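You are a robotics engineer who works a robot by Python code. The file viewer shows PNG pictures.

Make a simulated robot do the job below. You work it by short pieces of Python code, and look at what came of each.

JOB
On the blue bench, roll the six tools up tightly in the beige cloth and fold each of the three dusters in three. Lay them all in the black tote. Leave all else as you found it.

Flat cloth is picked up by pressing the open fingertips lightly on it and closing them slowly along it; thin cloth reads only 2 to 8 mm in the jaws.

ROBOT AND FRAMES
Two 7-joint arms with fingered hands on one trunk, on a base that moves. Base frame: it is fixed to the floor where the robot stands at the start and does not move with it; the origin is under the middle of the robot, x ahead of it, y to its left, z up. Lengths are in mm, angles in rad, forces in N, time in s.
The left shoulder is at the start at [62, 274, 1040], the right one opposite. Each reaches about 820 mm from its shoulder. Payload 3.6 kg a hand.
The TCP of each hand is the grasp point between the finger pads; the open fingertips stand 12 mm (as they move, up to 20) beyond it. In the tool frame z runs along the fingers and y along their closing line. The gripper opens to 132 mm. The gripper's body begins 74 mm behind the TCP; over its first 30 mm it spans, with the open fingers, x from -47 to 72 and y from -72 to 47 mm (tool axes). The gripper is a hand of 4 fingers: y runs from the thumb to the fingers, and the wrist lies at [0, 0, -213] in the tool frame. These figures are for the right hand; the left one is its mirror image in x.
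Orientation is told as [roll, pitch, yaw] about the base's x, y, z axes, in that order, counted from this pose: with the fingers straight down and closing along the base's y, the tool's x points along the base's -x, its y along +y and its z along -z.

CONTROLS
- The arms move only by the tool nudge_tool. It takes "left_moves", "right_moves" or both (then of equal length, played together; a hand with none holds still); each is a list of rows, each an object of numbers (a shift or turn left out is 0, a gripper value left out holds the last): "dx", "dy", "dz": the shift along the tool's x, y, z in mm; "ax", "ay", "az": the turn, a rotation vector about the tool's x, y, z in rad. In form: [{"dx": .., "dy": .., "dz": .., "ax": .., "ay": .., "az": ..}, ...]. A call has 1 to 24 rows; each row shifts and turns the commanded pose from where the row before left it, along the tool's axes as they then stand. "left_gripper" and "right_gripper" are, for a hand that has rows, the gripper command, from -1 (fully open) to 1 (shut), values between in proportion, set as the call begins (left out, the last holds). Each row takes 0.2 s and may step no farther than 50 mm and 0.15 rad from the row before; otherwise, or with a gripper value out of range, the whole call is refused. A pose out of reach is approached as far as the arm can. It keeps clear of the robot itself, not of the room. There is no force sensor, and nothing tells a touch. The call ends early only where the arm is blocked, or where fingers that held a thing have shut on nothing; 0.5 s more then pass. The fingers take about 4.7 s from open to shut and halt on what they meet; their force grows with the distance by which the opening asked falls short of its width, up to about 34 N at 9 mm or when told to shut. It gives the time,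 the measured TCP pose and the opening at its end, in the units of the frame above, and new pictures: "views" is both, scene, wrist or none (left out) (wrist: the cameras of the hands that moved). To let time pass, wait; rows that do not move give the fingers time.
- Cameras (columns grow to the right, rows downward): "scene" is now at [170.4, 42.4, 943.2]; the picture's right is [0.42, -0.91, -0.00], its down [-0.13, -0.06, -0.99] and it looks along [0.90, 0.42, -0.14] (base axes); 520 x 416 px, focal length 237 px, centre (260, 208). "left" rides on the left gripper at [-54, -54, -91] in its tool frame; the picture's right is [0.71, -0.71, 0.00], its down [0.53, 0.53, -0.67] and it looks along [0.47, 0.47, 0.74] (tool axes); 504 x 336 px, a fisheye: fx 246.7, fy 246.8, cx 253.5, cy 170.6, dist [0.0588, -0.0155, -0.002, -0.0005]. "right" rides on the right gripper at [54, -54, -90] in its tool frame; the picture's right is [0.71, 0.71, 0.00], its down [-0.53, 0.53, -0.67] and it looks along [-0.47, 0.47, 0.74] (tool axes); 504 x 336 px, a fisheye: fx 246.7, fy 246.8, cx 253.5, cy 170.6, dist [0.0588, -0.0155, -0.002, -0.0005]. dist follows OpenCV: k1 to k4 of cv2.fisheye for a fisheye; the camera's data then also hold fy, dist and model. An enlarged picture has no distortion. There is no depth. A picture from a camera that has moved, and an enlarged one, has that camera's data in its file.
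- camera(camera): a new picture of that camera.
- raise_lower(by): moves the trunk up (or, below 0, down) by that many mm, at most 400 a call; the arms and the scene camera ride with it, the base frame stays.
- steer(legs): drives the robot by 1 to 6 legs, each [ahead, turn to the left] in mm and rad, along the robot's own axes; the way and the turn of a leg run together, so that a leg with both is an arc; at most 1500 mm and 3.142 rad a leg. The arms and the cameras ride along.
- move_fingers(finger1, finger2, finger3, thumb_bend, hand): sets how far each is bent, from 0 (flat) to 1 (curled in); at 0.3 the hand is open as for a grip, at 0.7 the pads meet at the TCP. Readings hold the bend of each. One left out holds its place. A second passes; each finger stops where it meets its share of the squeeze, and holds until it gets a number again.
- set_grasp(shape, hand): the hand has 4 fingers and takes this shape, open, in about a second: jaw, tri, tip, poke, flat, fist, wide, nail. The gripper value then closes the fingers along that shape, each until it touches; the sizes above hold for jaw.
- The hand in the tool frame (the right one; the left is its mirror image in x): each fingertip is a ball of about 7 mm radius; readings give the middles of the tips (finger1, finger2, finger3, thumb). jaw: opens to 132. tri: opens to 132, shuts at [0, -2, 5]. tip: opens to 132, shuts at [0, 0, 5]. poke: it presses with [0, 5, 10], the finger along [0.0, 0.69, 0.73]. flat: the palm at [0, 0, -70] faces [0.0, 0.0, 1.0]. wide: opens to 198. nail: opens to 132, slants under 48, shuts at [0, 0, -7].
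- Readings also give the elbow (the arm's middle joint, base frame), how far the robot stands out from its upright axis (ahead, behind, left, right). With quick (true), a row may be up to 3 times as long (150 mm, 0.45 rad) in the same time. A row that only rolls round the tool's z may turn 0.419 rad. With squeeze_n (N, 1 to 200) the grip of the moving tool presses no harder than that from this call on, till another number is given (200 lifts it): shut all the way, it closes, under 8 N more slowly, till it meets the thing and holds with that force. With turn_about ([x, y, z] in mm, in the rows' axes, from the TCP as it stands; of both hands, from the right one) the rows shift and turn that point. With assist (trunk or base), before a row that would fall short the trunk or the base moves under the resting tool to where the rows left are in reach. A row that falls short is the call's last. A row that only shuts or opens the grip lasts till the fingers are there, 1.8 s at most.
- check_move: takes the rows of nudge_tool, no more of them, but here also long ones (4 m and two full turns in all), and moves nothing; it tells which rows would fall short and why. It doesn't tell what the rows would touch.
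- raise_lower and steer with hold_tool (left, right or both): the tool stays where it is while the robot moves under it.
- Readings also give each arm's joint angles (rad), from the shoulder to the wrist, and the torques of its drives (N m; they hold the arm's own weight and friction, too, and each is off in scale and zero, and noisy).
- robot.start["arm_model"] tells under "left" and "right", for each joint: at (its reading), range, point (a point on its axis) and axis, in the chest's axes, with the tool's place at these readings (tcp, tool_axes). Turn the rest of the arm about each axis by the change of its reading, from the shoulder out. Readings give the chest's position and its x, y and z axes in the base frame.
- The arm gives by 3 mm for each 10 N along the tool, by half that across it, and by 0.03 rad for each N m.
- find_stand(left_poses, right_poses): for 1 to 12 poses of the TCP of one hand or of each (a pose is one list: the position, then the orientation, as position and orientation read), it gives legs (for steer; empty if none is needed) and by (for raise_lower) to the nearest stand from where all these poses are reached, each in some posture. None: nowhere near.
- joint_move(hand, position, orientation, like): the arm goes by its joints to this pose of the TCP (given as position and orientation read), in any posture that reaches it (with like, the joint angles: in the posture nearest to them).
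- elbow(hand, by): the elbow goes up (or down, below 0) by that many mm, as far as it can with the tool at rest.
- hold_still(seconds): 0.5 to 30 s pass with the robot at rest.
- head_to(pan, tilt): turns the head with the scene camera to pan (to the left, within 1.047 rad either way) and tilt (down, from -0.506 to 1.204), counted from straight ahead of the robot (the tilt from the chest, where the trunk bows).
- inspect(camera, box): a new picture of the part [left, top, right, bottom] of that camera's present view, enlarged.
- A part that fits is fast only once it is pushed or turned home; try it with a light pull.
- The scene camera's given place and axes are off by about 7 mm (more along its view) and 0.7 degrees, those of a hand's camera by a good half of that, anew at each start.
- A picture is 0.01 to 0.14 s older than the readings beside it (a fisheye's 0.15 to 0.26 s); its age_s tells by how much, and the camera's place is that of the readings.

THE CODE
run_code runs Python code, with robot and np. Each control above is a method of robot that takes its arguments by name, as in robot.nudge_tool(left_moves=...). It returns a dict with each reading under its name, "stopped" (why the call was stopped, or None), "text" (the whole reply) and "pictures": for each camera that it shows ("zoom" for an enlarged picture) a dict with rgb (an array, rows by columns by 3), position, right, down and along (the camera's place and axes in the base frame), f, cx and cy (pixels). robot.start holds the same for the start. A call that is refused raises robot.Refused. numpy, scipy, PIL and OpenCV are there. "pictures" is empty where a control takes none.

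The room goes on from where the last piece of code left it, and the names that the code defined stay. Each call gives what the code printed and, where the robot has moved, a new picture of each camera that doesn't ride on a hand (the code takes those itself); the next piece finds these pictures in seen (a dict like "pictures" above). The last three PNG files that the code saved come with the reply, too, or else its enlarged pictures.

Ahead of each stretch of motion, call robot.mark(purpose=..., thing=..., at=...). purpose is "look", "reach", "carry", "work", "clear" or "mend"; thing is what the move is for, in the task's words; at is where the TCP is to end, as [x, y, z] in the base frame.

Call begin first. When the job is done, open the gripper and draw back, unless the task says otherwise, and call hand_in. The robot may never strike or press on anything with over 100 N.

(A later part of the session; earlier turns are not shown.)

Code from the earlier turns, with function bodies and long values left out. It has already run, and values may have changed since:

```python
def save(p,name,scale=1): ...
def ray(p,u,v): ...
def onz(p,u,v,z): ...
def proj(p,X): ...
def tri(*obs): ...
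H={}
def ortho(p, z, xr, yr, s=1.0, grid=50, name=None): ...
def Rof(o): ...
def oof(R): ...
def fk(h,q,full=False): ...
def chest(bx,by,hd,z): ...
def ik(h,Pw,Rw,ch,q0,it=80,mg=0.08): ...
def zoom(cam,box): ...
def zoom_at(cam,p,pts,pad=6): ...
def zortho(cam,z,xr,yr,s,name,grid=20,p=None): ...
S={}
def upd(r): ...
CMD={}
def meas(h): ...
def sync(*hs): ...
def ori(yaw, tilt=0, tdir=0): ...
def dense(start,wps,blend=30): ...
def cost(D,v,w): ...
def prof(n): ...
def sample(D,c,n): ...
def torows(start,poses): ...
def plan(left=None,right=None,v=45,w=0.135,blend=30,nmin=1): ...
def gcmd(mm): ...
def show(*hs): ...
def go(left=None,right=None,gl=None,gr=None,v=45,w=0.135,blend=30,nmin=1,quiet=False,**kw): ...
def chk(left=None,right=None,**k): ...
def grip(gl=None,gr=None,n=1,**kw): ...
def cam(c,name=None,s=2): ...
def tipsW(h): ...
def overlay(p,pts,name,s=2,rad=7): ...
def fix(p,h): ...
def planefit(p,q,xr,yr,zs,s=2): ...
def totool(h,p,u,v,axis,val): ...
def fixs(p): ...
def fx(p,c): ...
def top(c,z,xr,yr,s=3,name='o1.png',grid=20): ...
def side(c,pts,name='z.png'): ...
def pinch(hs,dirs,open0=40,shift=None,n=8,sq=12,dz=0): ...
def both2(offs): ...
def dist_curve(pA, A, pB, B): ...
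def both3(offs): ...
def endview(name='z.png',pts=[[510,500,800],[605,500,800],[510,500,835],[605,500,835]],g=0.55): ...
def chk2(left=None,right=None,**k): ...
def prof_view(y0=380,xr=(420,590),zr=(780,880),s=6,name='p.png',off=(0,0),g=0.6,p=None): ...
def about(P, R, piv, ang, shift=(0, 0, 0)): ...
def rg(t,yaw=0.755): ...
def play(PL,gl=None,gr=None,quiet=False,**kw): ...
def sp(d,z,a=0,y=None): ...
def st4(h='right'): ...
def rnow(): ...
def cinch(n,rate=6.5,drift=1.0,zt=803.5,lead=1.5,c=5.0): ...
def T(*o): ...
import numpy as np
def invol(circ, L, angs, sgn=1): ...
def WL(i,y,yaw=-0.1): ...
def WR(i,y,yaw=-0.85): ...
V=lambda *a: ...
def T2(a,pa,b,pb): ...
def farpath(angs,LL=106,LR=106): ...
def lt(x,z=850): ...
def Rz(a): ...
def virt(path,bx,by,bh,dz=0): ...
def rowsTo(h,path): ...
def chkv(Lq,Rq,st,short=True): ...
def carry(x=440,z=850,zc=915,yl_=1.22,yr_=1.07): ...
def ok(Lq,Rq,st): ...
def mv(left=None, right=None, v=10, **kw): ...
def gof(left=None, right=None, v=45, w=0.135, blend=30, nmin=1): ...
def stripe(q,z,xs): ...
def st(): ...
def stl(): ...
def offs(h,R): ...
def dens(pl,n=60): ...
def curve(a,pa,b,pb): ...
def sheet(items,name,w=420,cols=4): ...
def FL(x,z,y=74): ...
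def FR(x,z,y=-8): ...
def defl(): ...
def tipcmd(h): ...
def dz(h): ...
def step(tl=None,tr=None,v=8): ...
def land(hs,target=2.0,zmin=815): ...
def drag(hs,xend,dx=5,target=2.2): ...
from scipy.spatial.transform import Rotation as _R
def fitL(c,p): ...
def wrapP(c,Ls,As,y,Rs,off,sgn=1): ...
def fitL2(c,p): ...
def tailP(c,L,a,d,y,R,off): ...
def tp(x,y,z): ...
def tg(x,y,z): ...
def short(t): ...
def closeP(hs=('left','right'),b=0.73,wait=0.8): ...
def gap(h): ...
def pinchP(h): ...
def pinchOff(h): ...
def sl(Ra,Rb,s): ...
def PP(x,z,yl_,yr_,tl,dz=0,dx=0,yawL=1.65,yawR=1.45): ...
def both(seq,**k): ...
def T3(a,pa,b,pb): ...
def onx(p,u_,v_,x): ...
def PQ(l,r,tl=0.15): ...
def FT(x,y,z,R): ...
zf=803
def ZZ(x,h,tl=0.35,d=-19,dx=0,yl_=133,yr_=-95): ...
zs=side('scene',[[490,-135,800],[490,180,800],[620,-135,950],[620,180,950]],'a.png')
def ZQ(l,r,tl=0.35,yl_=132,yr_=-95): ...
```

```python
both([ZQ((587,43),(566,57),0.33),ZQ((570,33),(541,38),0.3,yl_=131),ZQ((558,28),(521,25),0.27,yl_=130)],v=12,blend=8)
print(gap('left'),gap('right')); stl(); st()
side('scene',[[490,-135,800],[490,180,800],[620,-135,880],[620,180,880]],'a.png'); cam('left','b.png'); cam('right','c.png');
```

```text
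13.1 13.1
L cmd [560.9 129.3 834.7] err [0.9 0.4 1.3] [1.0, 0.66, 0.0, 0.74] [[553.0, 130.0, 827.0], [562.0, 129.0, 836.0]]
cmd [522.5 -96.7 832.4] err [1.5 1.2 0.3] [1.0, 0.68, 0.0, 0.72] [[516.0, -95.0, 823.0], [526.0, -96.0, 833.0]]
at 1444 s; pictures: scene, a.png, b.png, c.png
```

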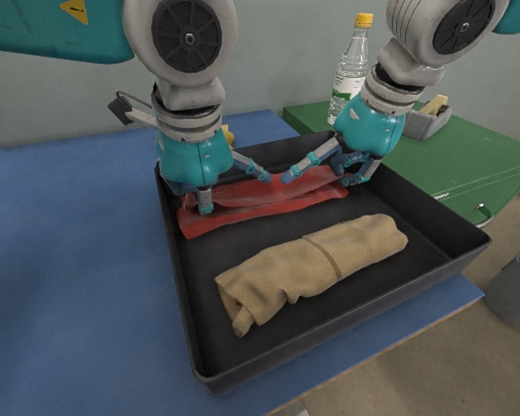

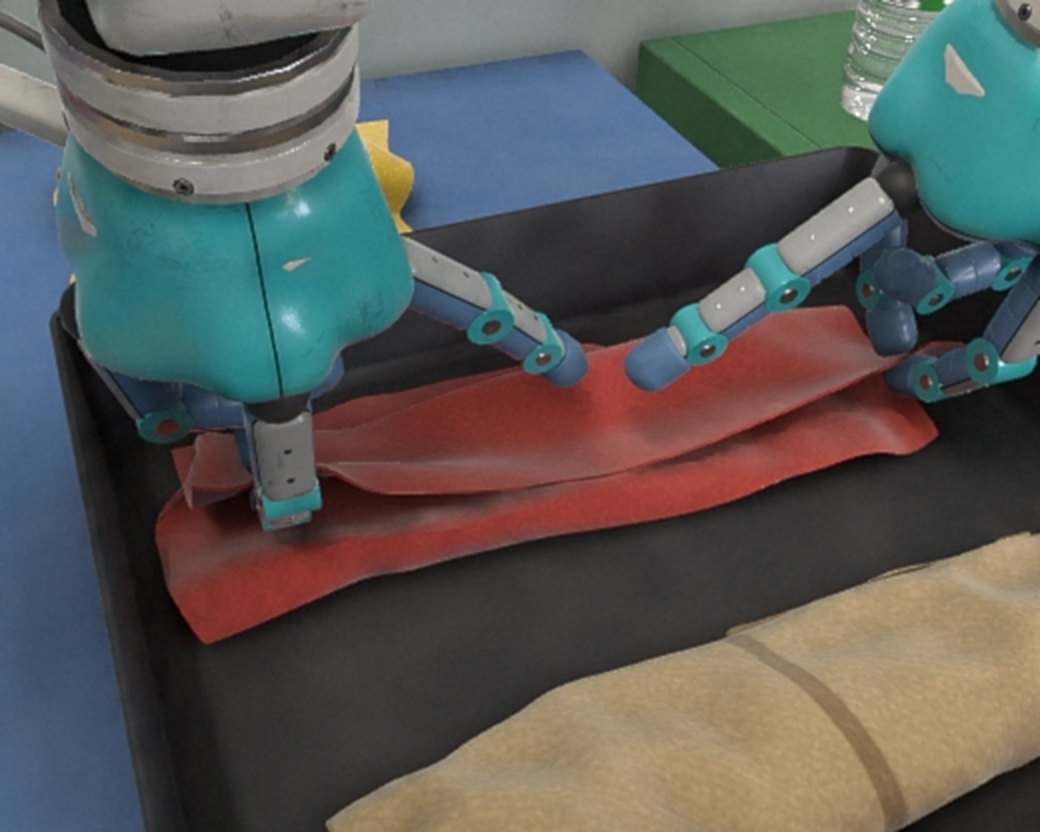

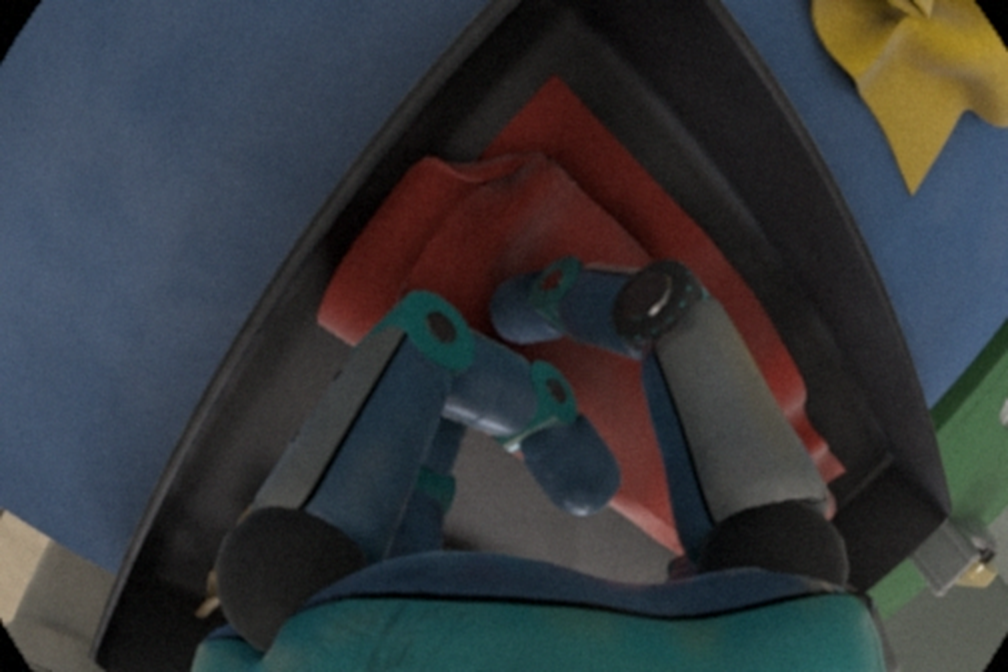

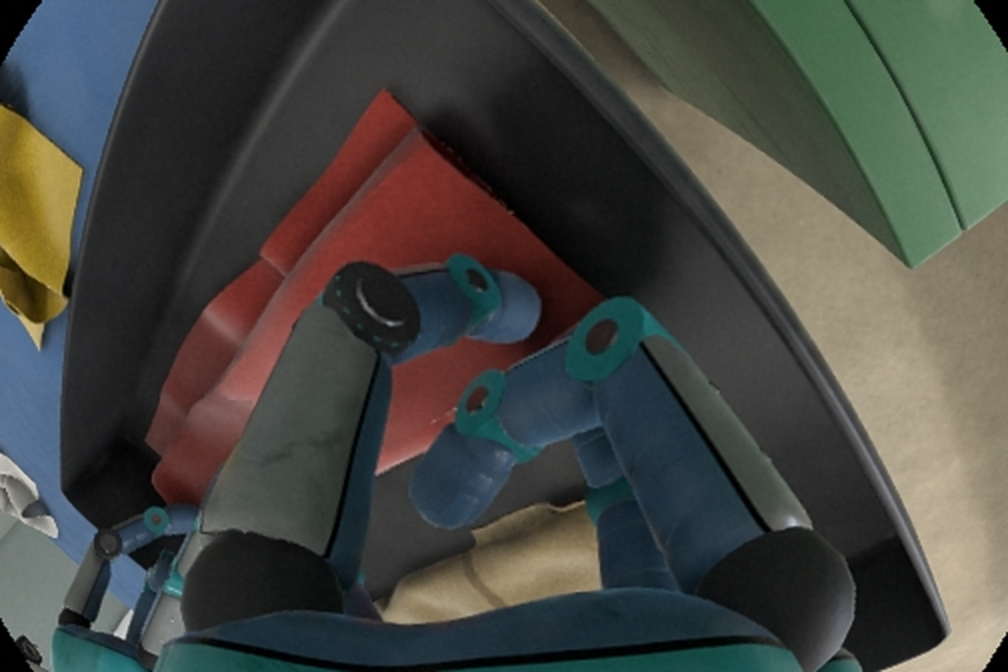

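```python
both([ZQ((552,26),(519,23),0.27,yl_=131)],v=8)
robot.mark(purpose='clear',thing='red duster',at=[520,128,900])
upd(robot.move_fingers(finger2=0.62,thumb_bend=0.58,hand='left'))
upd(robot.move_fingers(finger2=0.62,thumb_bend=0.58,hand='right'))
Pl,Rl=CMD['left']; Pr,Rr=CMD['right']
gof([(Pl+V(-22,0,2),Rl),(Pl+V(-30,-2,20),Rl),(Pl+V(-25,0,75),Rl)],[(Pr+V(-14,0,3),Rr),(Pr+V(-18,2,22),Rr),(Pr+V(-8,4,75),Rr)],v=14,blend=8)
stl(); st()
side('scene',[[490,-135,800],[490,180,800],[620,-135,830],[620,180,830]],'a.png'); top('left',810,(480,640),(20,190),4,'b.png'); top('right',810,(480,640),(-145,25),4,'c.png');
```

```text
L cmd [529.9 130.3 907.7] err [0.8 0.1 1.4] [1.0, 0.62, 0.0, 0.57] [[513.0, 131.0, 899.0], [559.0, 129.0, 912.0]]
cmd [512.5 -92.7 905.4] err [1.8 2.1 0.2] [1.0, 0.62, 0.0, 0.57] [[497.0, -89.0, 895.0], [543.0, -93.0, 908.0]]
at 1450 s; pictures: scene, a.png, b.png, c.png
```

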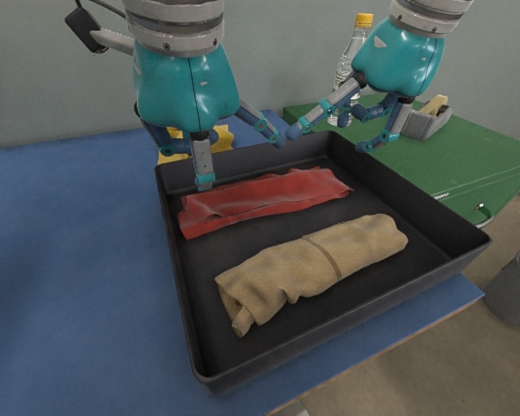

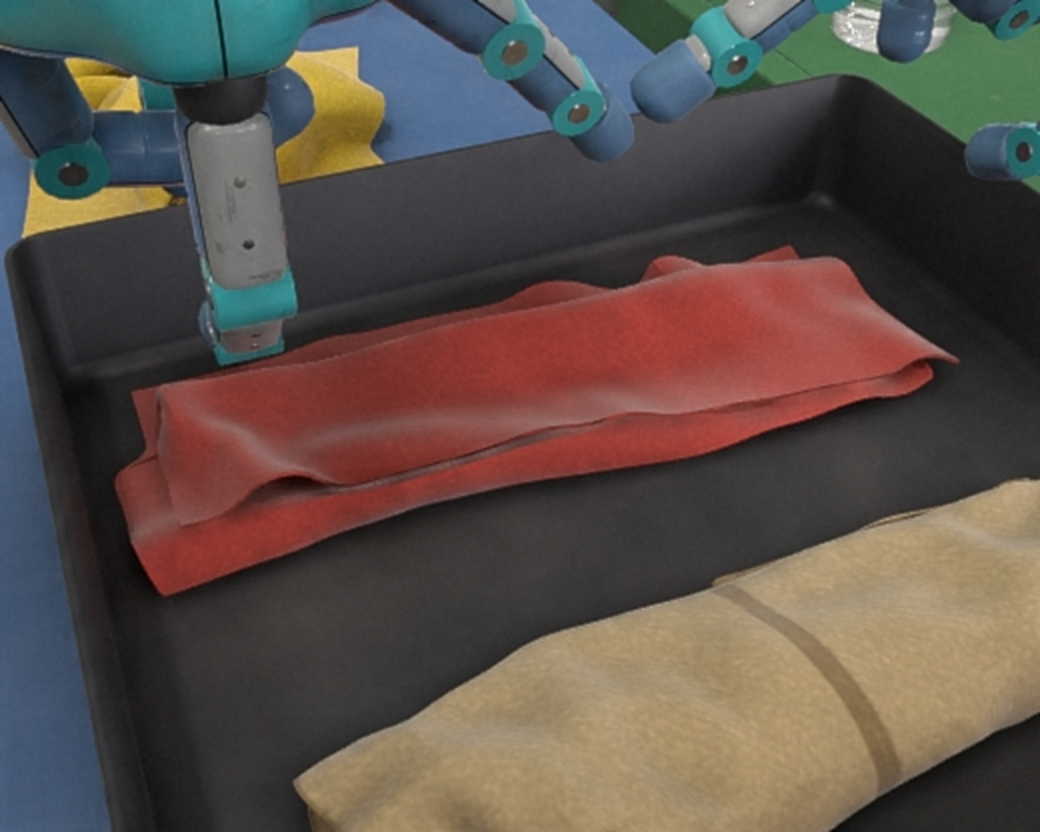

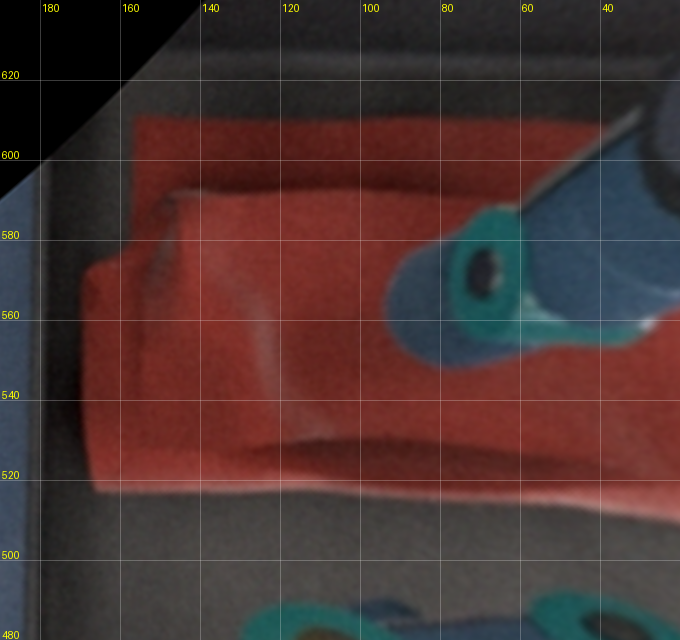

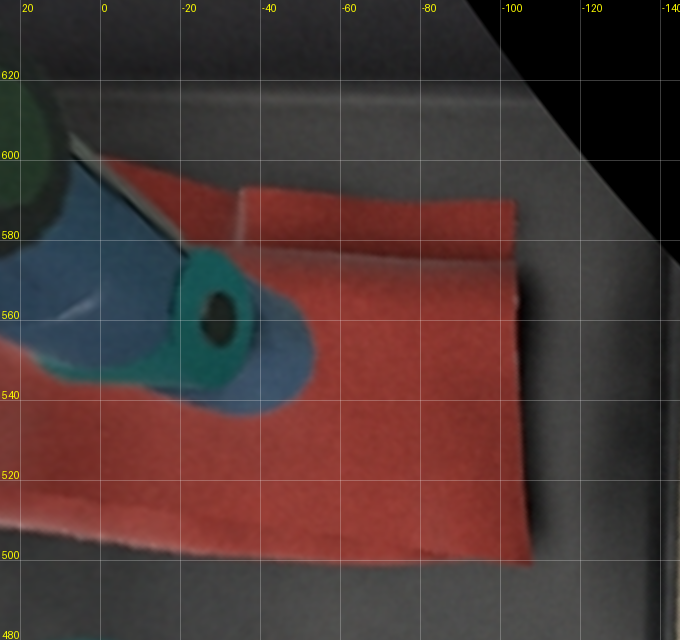

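```python
py=[[680,-40,800],[680,190,800],[910,-40,850],[910,190,850]]
zs=side('scene',py,'a.png'); zl=side('left',py,'b.png'); zr=side('right',py,'c.png')
print(S['left_joints'] if 'left_joints' in S else [k for k in S])
```

```text
['stopped', 'time', 'left_position', 'left_orientation', 'left_gripper_width', 'left_shape', 'left_bend', 'left_fingertips', 'left_joint angles', 'left_joint torques', 'left_elbow', 'right_position', 'right_orientation', 'right_gripper_width', 'right_shape', 'right_bend', 'right_fingertips', 'right_joint angles', 'right_joint torques', 'right_elbow', 'trunk travel left (down, up)', 'robot x, y, heading', 'stands out', 'chest position', 'chest axes', 'head pan, tilt', "left joints allow a turn about the tool's z of", "right joints allow a turn about the tool's z of", 'right hand out of reach, approached as far as the arm can', 'stopped in row 4 (right hand)', 'stopped in leg 1']
at 1450 s; pictures: a.png, b.png, c.png
```

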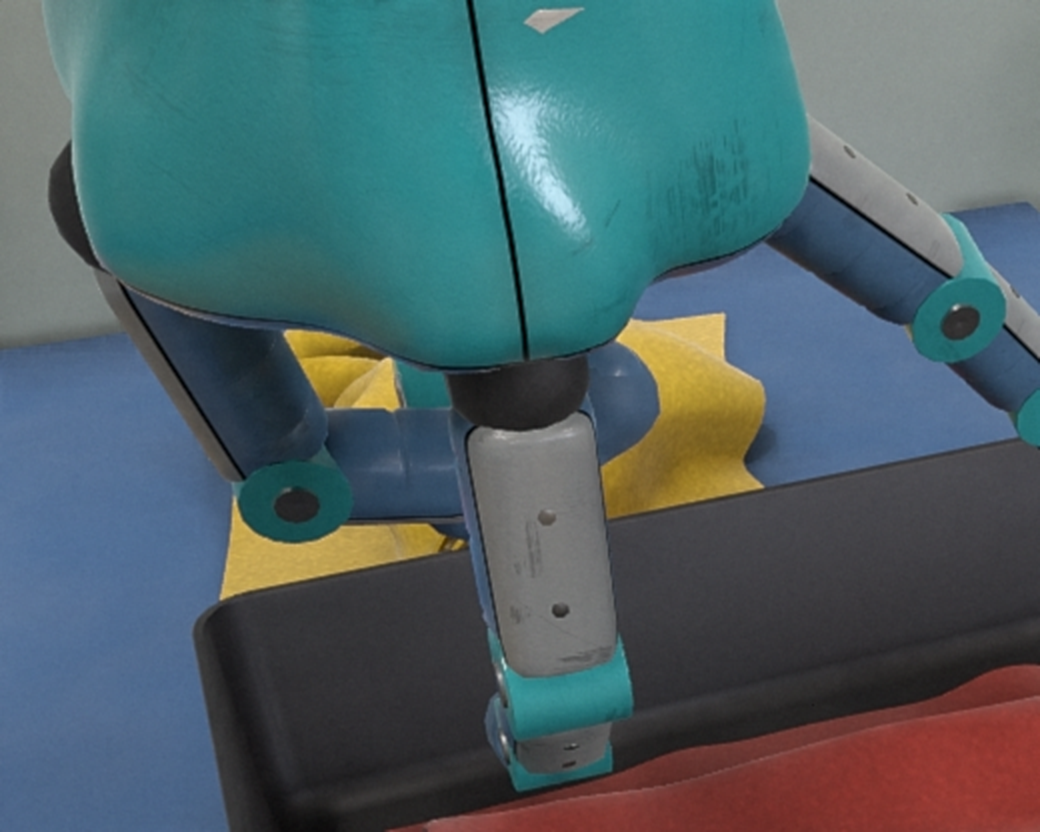

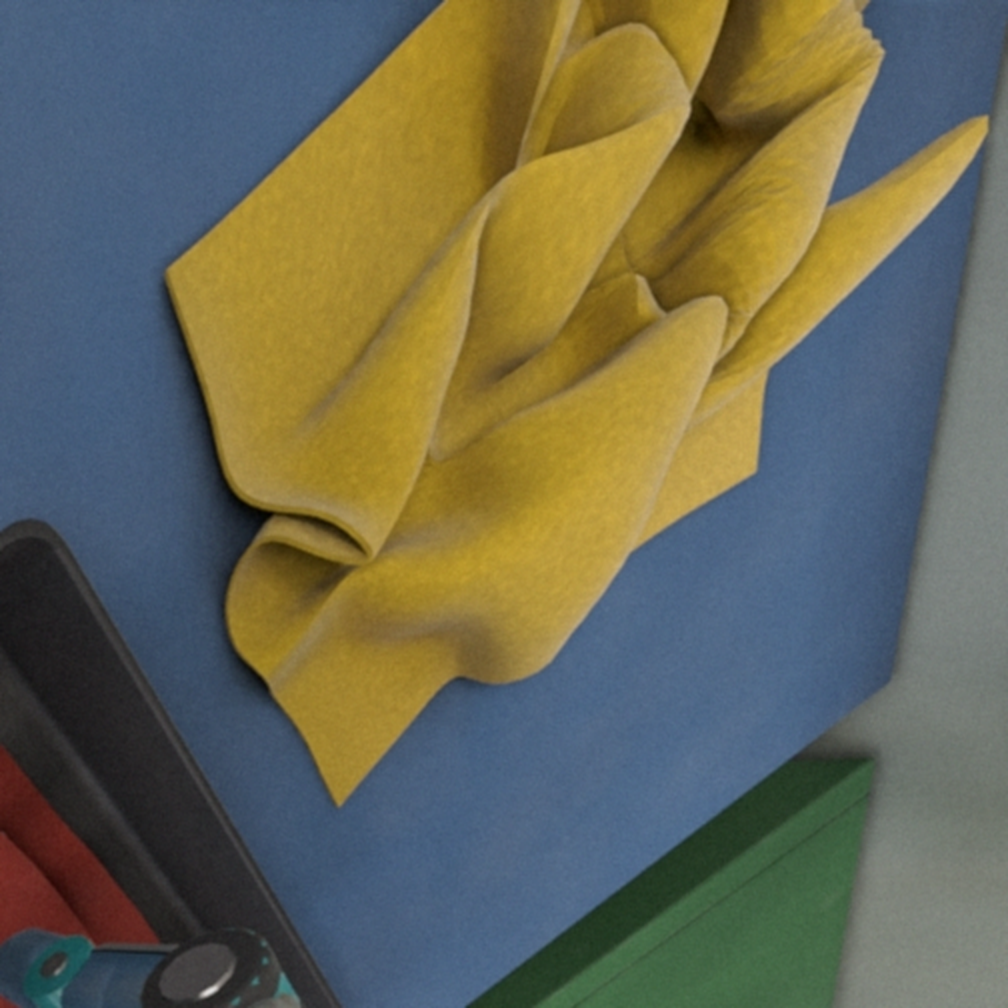

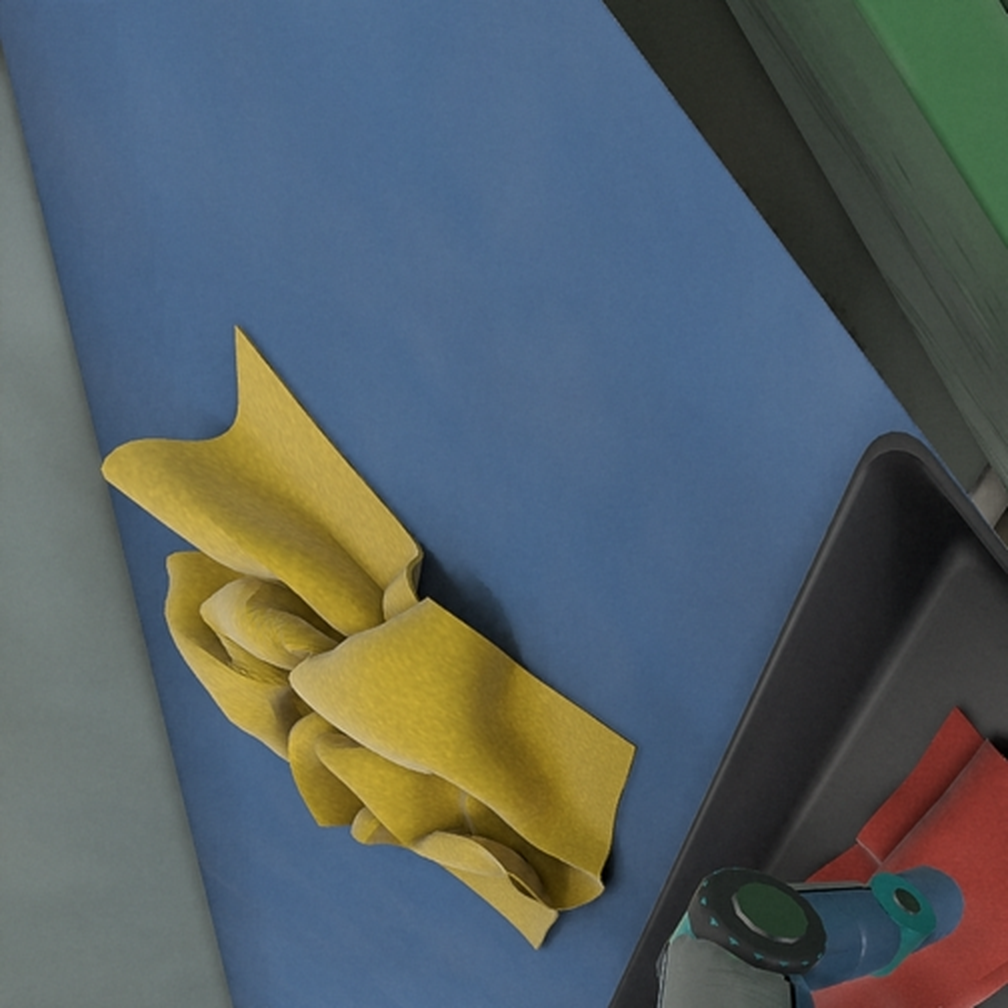

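```python
print('NL',T2(zl,(166,272),zr,(540,948))); print('NR',T2(zl,(340,805),zr,(635,747))); print('FR',T2(zl,(757,472),zr,(237,326)))
for q in [(166,272),(300,140),(440,5),(205,390),(235,490),(340,805),(395,740),(440,690),(310,745),(275,695)]: print(q,onz(zl,q[0]/2,q[1]/2,804).round(0))
for q in [(635,747),(530,672),(430,600),(618,810),(600,875)]: print('r',q,onz(zr,q[0]/2,q[1]/2,802).round(0))
print(S["left joints allow a turn about the tool's z of"],S["right joints allow a turn about the tool's z of"],S['chest position'])
for tl in (0.45,0.55):
    print(tl,short(chk2([(V(640,170,930),ori(0.7,0.4,0)),(V(725,158,860),ori(0,tl,0)),(V(725,158,814),ori(0,tl,0))],None)),
      short(chk2(None,[(V(600,-60,940),ori(2.3,0.35,0)),(V(707,26,870),ori(3.14,tl-0.1,0)),(V(707,26,812),ori(3.14,tl-0.1,0))])))
```

```text
NL (array([714.9, 182.2, 798.7]), [1.6, 1.6])
NR (array([696.6,  14.4, 799.4]), [1.2, 1.2])
FR (array([856.2, -10.6, 799.9]), [0.1, 0.1])
(166, 272) [713. 182. 804.]
(300, 140) [750. 174. 804.]
(440, 5) [784. 166. 804.]
(205, 390) [710. 157. 804.]
(235, 490) [707. 133. 804.]
(340, 805) [695.  18. 804.]
(395, 740) [721.  21. 804.]
(440, 690) [741.  23. 804.]
(310, 745) [695.  49. 804.]
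(275, 695) [692.  75. 804.]
r (635, 747) [693.  12. 802.]
r (530, 672) [742.  19. 802.]
r (430, 600) [785.  25. 802.]
r (618, 810) [692.  48. 802.]
r (600, 875) [691.  92. 802.]
[4.712, -1.745] [5.236, -1.222] [131.9, 202.4, 1186.4]
0.45 row 14: the arm would meet the robot's body; short by 3.0 mm and 0.0 rad row 11: joint 7 at its end (1 is at the shoulder); short by 12.0 mm and 0.07 rad
0.55 ok ok
at 1450 s; pictures: scene
```

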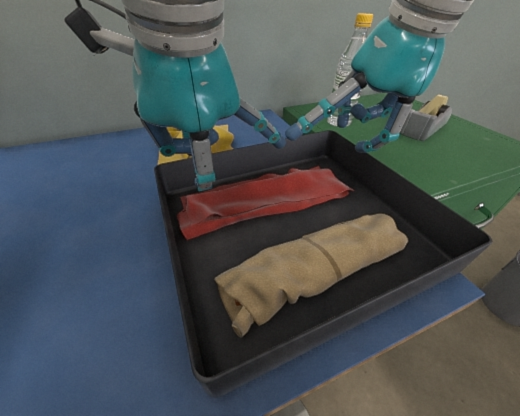

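```python
RL=ori(-0.2,0.55,-0.2); RR=ori(3.26,0.45,0.12)
robot.mark(purpose='reach',thing='yellow duster, near left corner',at=[726,171,815])
upd(robot.move_fingers(finger1=0,finger2=0.57,hand='left'))
upd(robot.move_fingers(finger1=0,finger2=0.57,hand='right'))
l=[(V(585,160,945),ori(0.9,0.4,0))]; r=[(V(555,-88,935),ori(2.0,0.38,0))]
print(short(chk2(l,r))); gof(l,r,v=14)
print(S['left_bend'],S['right_bend'])
upd(robot.move_fingers(finger3=1.0,hand='left'))
upd(robot.move_fingers(finger3=1.0,hand='right'))
l=[(V(670,180,935),ori(0.1,0.52,-0.1)),(V(712,175,885),RL)]; r=[(V(600,-85,940),ori(2.6,0.45,0.05)),(V(640,-75,935),ori(3.0,0.47,0.12))]
t=chk2(l,r); print(short(t))
if t.startswith('every'): gof(l,r,v=12)
stl(); st()
cam('left','a.png'); cam('right','b.png');
```

```text
ok
[0.26, 0.56, 0.0, 0.57] [0.5, 0.56, 0.0, 0.57]
ok
L cmd [712. 175. 885.] err [1.7 0.7 1. ] [0.04, 0.56, 0.95, 0.57] [[723.0, 205.0, 882.0], [710.0, 148.0, 882.0]]
cmd [640. -75. 935.] err [2.2 0.7 0.3] [0.0, 0.56, 0.87, 0.57] [[640.0, -103.0, 928.0], [649.0, -46.0, 934.0]]
at 1461 s; pictures: scene, a.png, b.png
```

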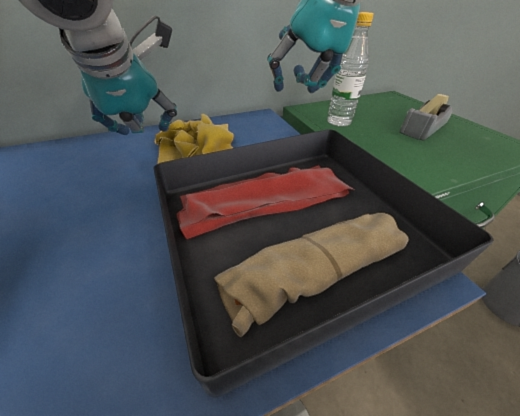

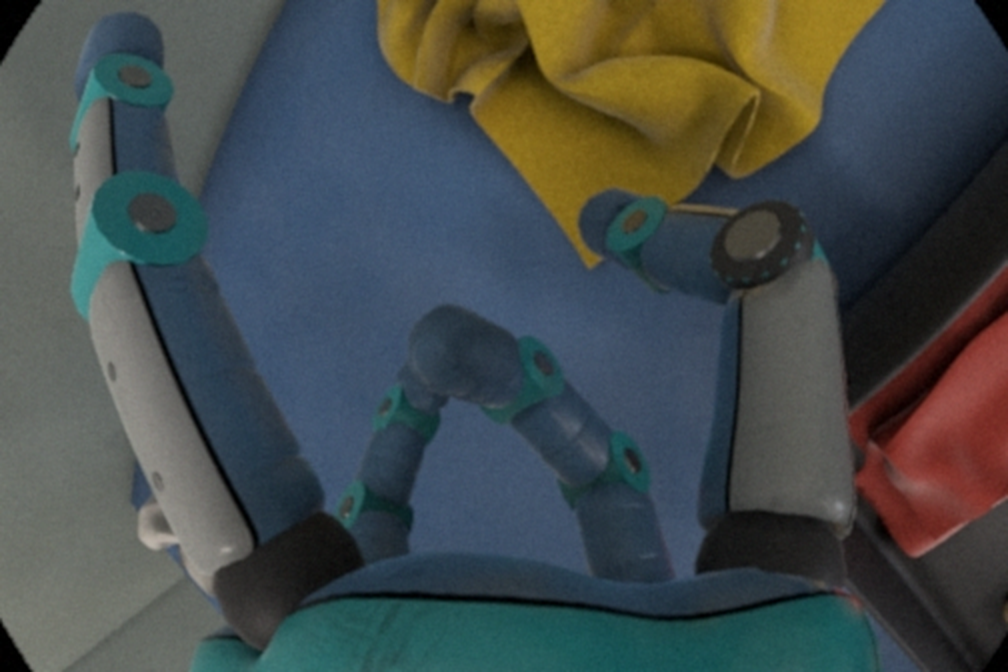

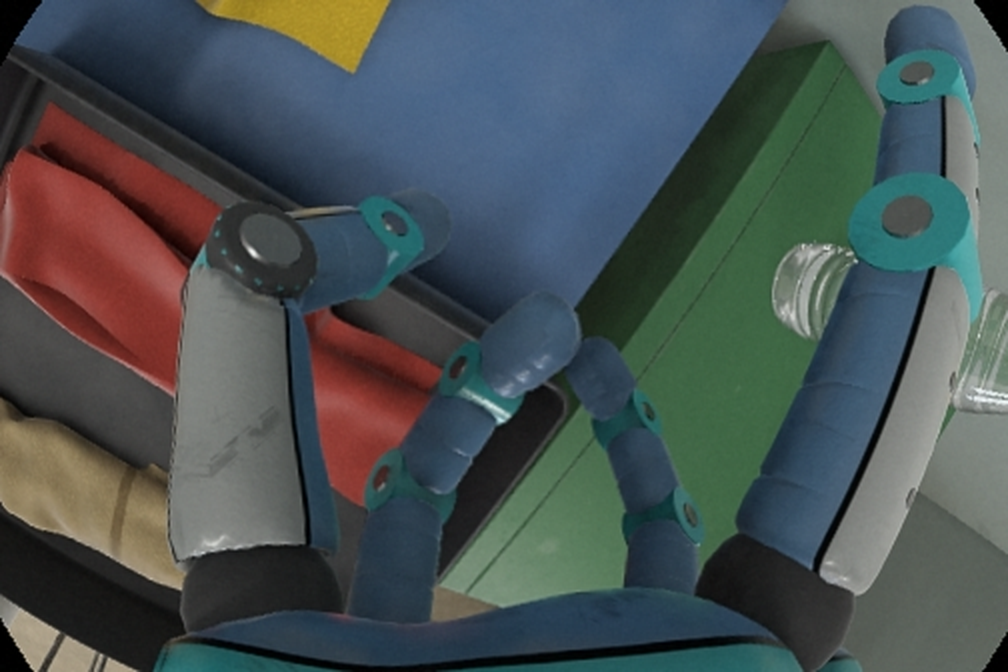

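```python
top('left',804,(690,800),(110,220),6,'a.png',grid=10)
ps=fx(cam('scene'),'scene'); pr=fx(cam('right'),'right')
print('cab far-left top corner',T3(ps,(563,213),pr,(830,42)))
pl=fx(H['left'],'left'); print(onz(pl,591/2,268/2,804).round(1),onz(pl,470/2,112/2,804).round(1)); print(onz(pr,354/2,73/2,801).round(1))
print(S['left_bend'],S['right_bend'])
```

```text
cab far-left top corner (array([ 902.3, -203. ,  799.1]), [1.1, 1.1])
[711.2 177.1 804. ] [790.2 159.9 804. ]
[688.6  12.7 801. ]
[0.04, 0.56, 0.95, 0.57] [0.0, 0.56, 0.87, 0.57]
at 1461 s; pictures: a.png
```

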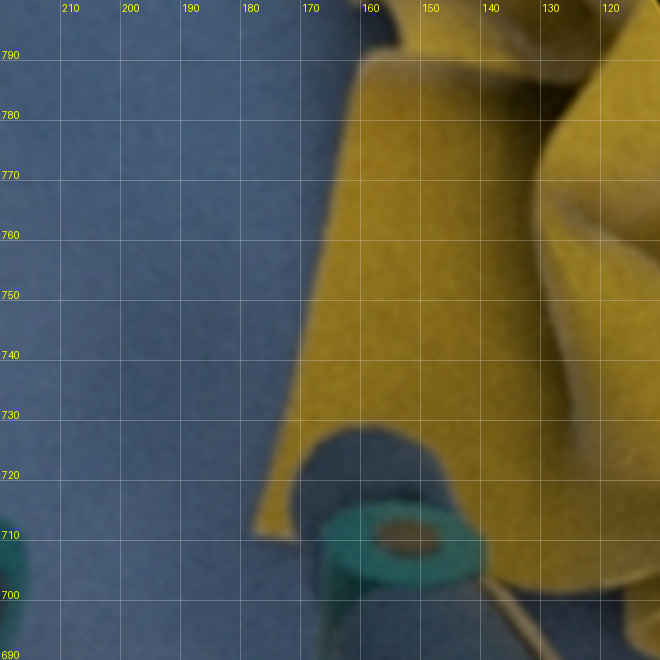

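```python
upd(robot.move_fingers(finger2=0.61,thumb_bend=0.61,hand='left'))
l=[(V(722,166,835),RL),(V(722,166,815),RL)]
t=chk2(l,None); print(short(t))
if t.startswith('every'):
    gof(l,None,v=18,blend=5); stl()
    side('left',[[700,130,800],[700,200,800],[760,130,820],[760,200,820]],'a.png')
    closeP(('left',),0.73,0.8); print(gap('left')); stl()
    side('left',[[700,130,800],[700,200,800],[760,130,820],[760,200,820]],'b.png')
    side('right',[[700,130,800],[700,200,800],[760,130,820],[760,200,820]],'c.png')
```

```text
ok
L cmd [722. 166. 815.] err [0.8 1.  1.1] [0.04, 0.61, 1.0, 0.61] [[730.0, 188.0, 811.0], [722.0, 146.0, 812.0]]
10.9
L cmd [722. 166. 815.] err [0.8 1.  1.4] [0.04, 0.7, 1.0, 0.72] [[727.0, 174.0, 812.0], [722.0, 166.0, 816.0]]
Traceback (most recent call last):
  File "code572", line 9, in <module>
    side('right',[[700,130,800],[700,200,800],[760,130,820],[760,200,820]],'c.png')
    ~~~~^^^^^^^^^^^^^^^^^^^^^^^^^^^^^^^^^^^^^^^^^^^^^^^^^^^^^^^^^^^^^^^^^^^^^^^^^^^
  File "code37", line 13, in side
    p=fx(cam(c),c); q=zoom_at(c,p,pts); save(q,name,2); return fx(q,c)
                      ~~~~~~~^^^^^^^^^
  File "code10", line 7, in zoom_at
    return zoom(cam,[max(0,a[0]),max(0,a[1]),min(W,b[0]),min(Hh,b[1])])
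  File "code10", line 3, in zoom
    return robot.inspect(camera=cam,box=[int(round(b)) for b in box])['pictures']['zoom']
           ~~~~~~~~~~~~~^^^^^^^^^^^^^^^^^^^^^^^^^^^^^^^^^^^^^^^^^^^^^
Refused: -17 is not a number from 0 to 336
at 1466 s; pictures: scene, a.png, b.png
```

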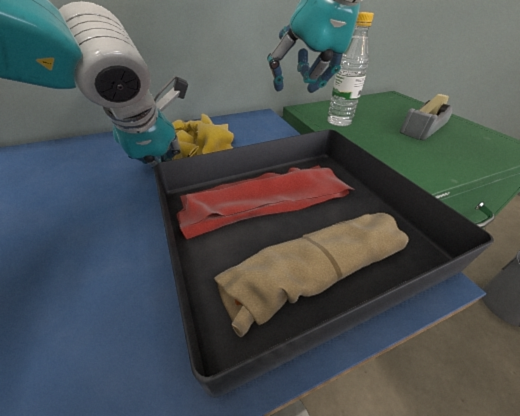

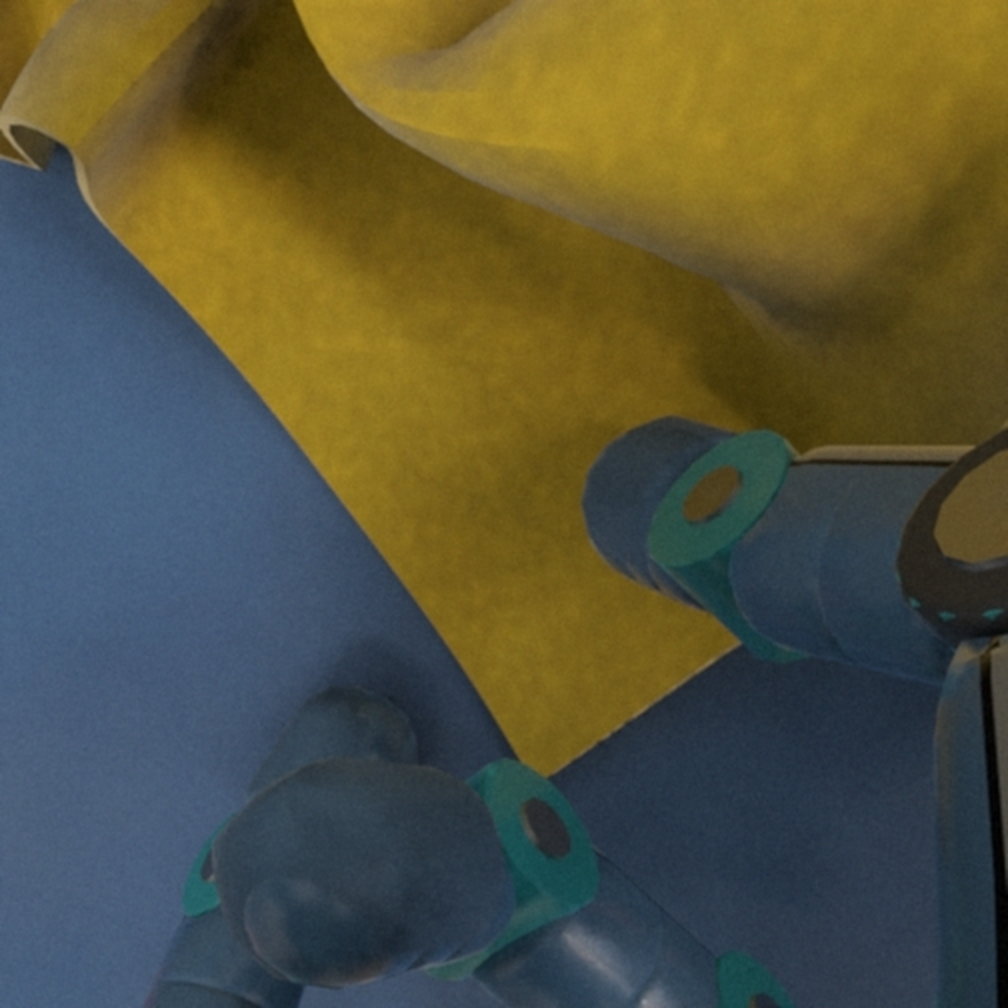

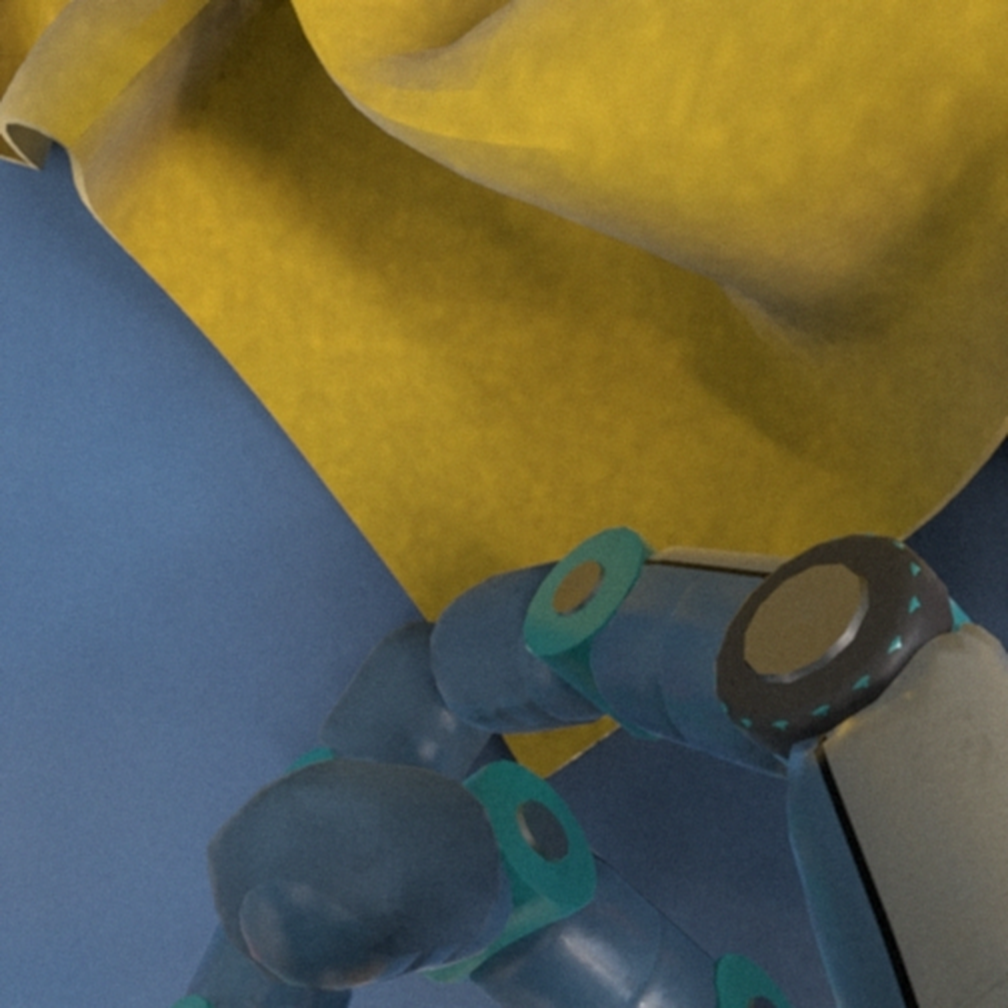

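```python
robot.mark(purpose='mend',thing='yellow duster, near left corner',at=[722,166,811])
upd(robot.move_fingers(finger2=0.61,thumb_bend=0.61,hand='left'))
for z in (812.5,811,809.5):
    gof([(V(722,166,z),RL)],None,v=8); stl()
    if meas('left')[0][2]-z>2.0: break
side('left',[[700,130,800],[700,200,800],[760,130,820],[760,200,820]],'a.png');
```

```text
L cmd [722.  166.  812.5] err [0.9 1.8 2.1] [0.04, 0.62, 1.0, 0.62] [[729.0, 188.0, 811.0], [720.0, 151.0, 813.0]]
at 1467 s; pictures: scene, a.png
```

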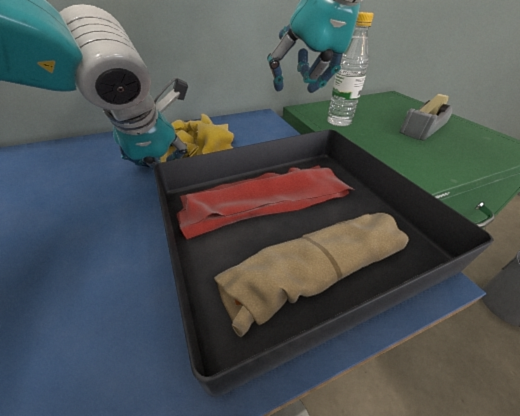

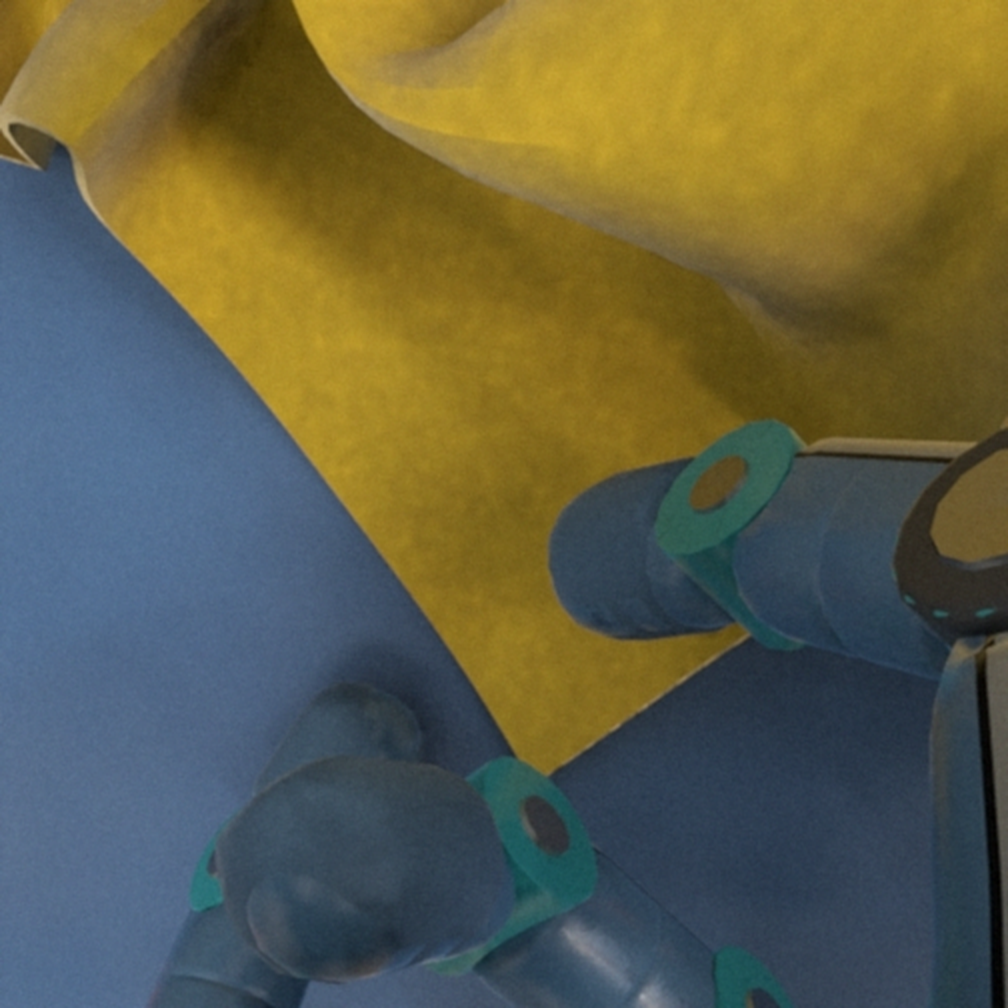

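```python
closeP(('left',),0.73,0.6); print(gap('left')); stl()
side('left',[[700,130,800],[700,200,800],[760,130,820],[760,200,820]],'b.png');
```

```text
18.7
L cmd [722.  166.  812.5] err [1.2 2.5 3. ] [0.04, 0.63, 1.0, 0.74] [[730.0, 186.0, 811.0], [723.0, 170.0, 817.0]]
at 1469 s; pictures: scene, b.png
```

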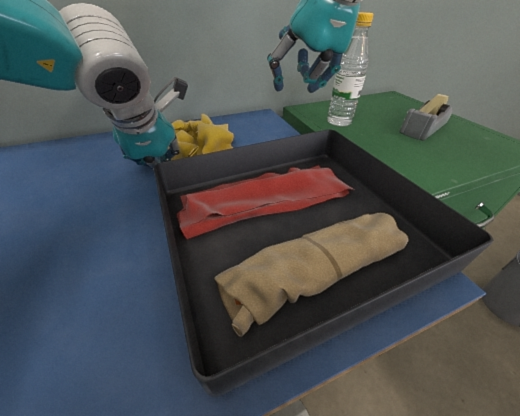

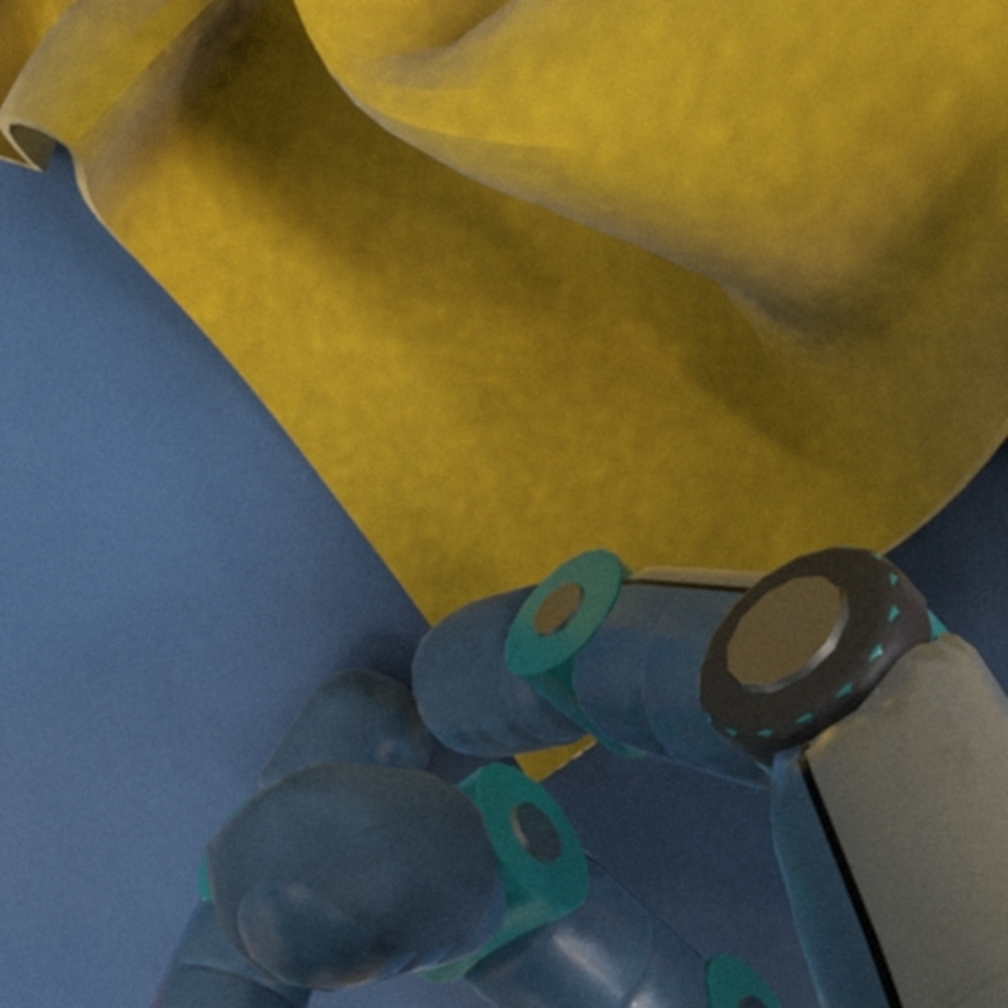

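```python
def rollw(R,ang,d): return _R.from_rotvec(V(np.cos(d),np.sin(d),0)*ang).as_matrix()@R
RL2=rollw(RL,0.085,-0.2)
gof([(V(722,164,820),RL2)],None,v=8)
upd(robot.move_fingers(finger2=0.60,thumb_bend=0.55,hand='left'))
upd(robot.move_fingers(thumb_bend=0.59,hand='left'))
for z in (815,813.5,812):
    gof([(V(722.5,165,z),RL2)],None,v=8); stl()
    if meas('left')[0][2]-z>1.8: break
side('left',[[700,130,800],[700,200,800],[760,130,820],[760,200,820]],'a.png');
```

```text
L cmd [722.5 165.  815. ] err [1.1 1.1 2. ] [0.04, 0.6, 1.0, 0.58] [[732.0, 188.0, 815.0], [721.0, 142.0, 811.0]]
at 1473 s; pictures: scene, a.png
```

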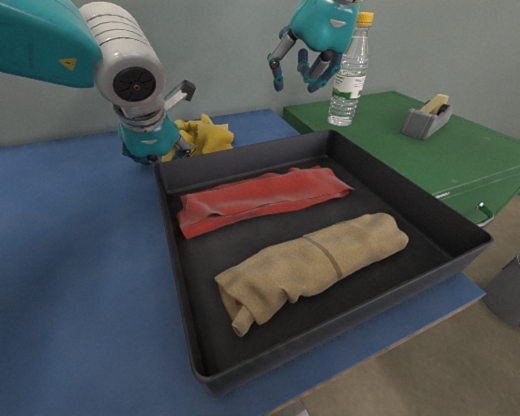

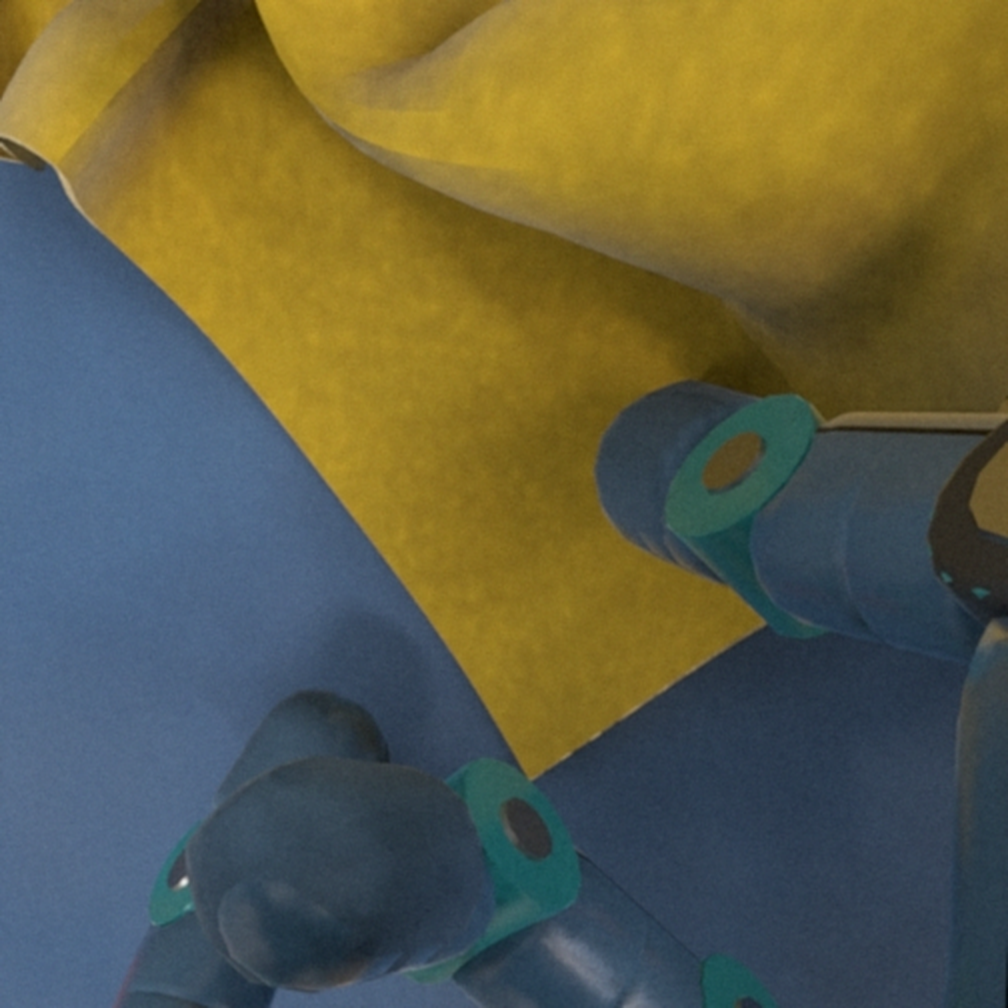

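```python
RL2=rollw(RL,0.04,-0.2)
gof([(V(723,164.5,814.3),RL2)],None,v=8); stl()
upd(robot.move_fingers(finger2=0.63,thumb_bend=0.65,hand='left')); stl()
side('left',[[700,130,800],[700,200,800],[760,130,820],[760,200,820]],'a.png');
```

```text
L cmd [723.  164.5 814.3] err [1.  1.2 2.2] [0.04, 0.6, 1.0, 0.6] [[732.0, 188.0, 813.0], [722.0, 142.0, 810.0]]
L cmd [723.  164.5 814.3] err [ 0.2 -0.1  2.7] [0.04, 0.63, 1.0, 0.64] [[729.0, 182.0, 813.0], [723.0, 146.0, 810.0]]
at 1475 s; pictures: scene, a.png
```

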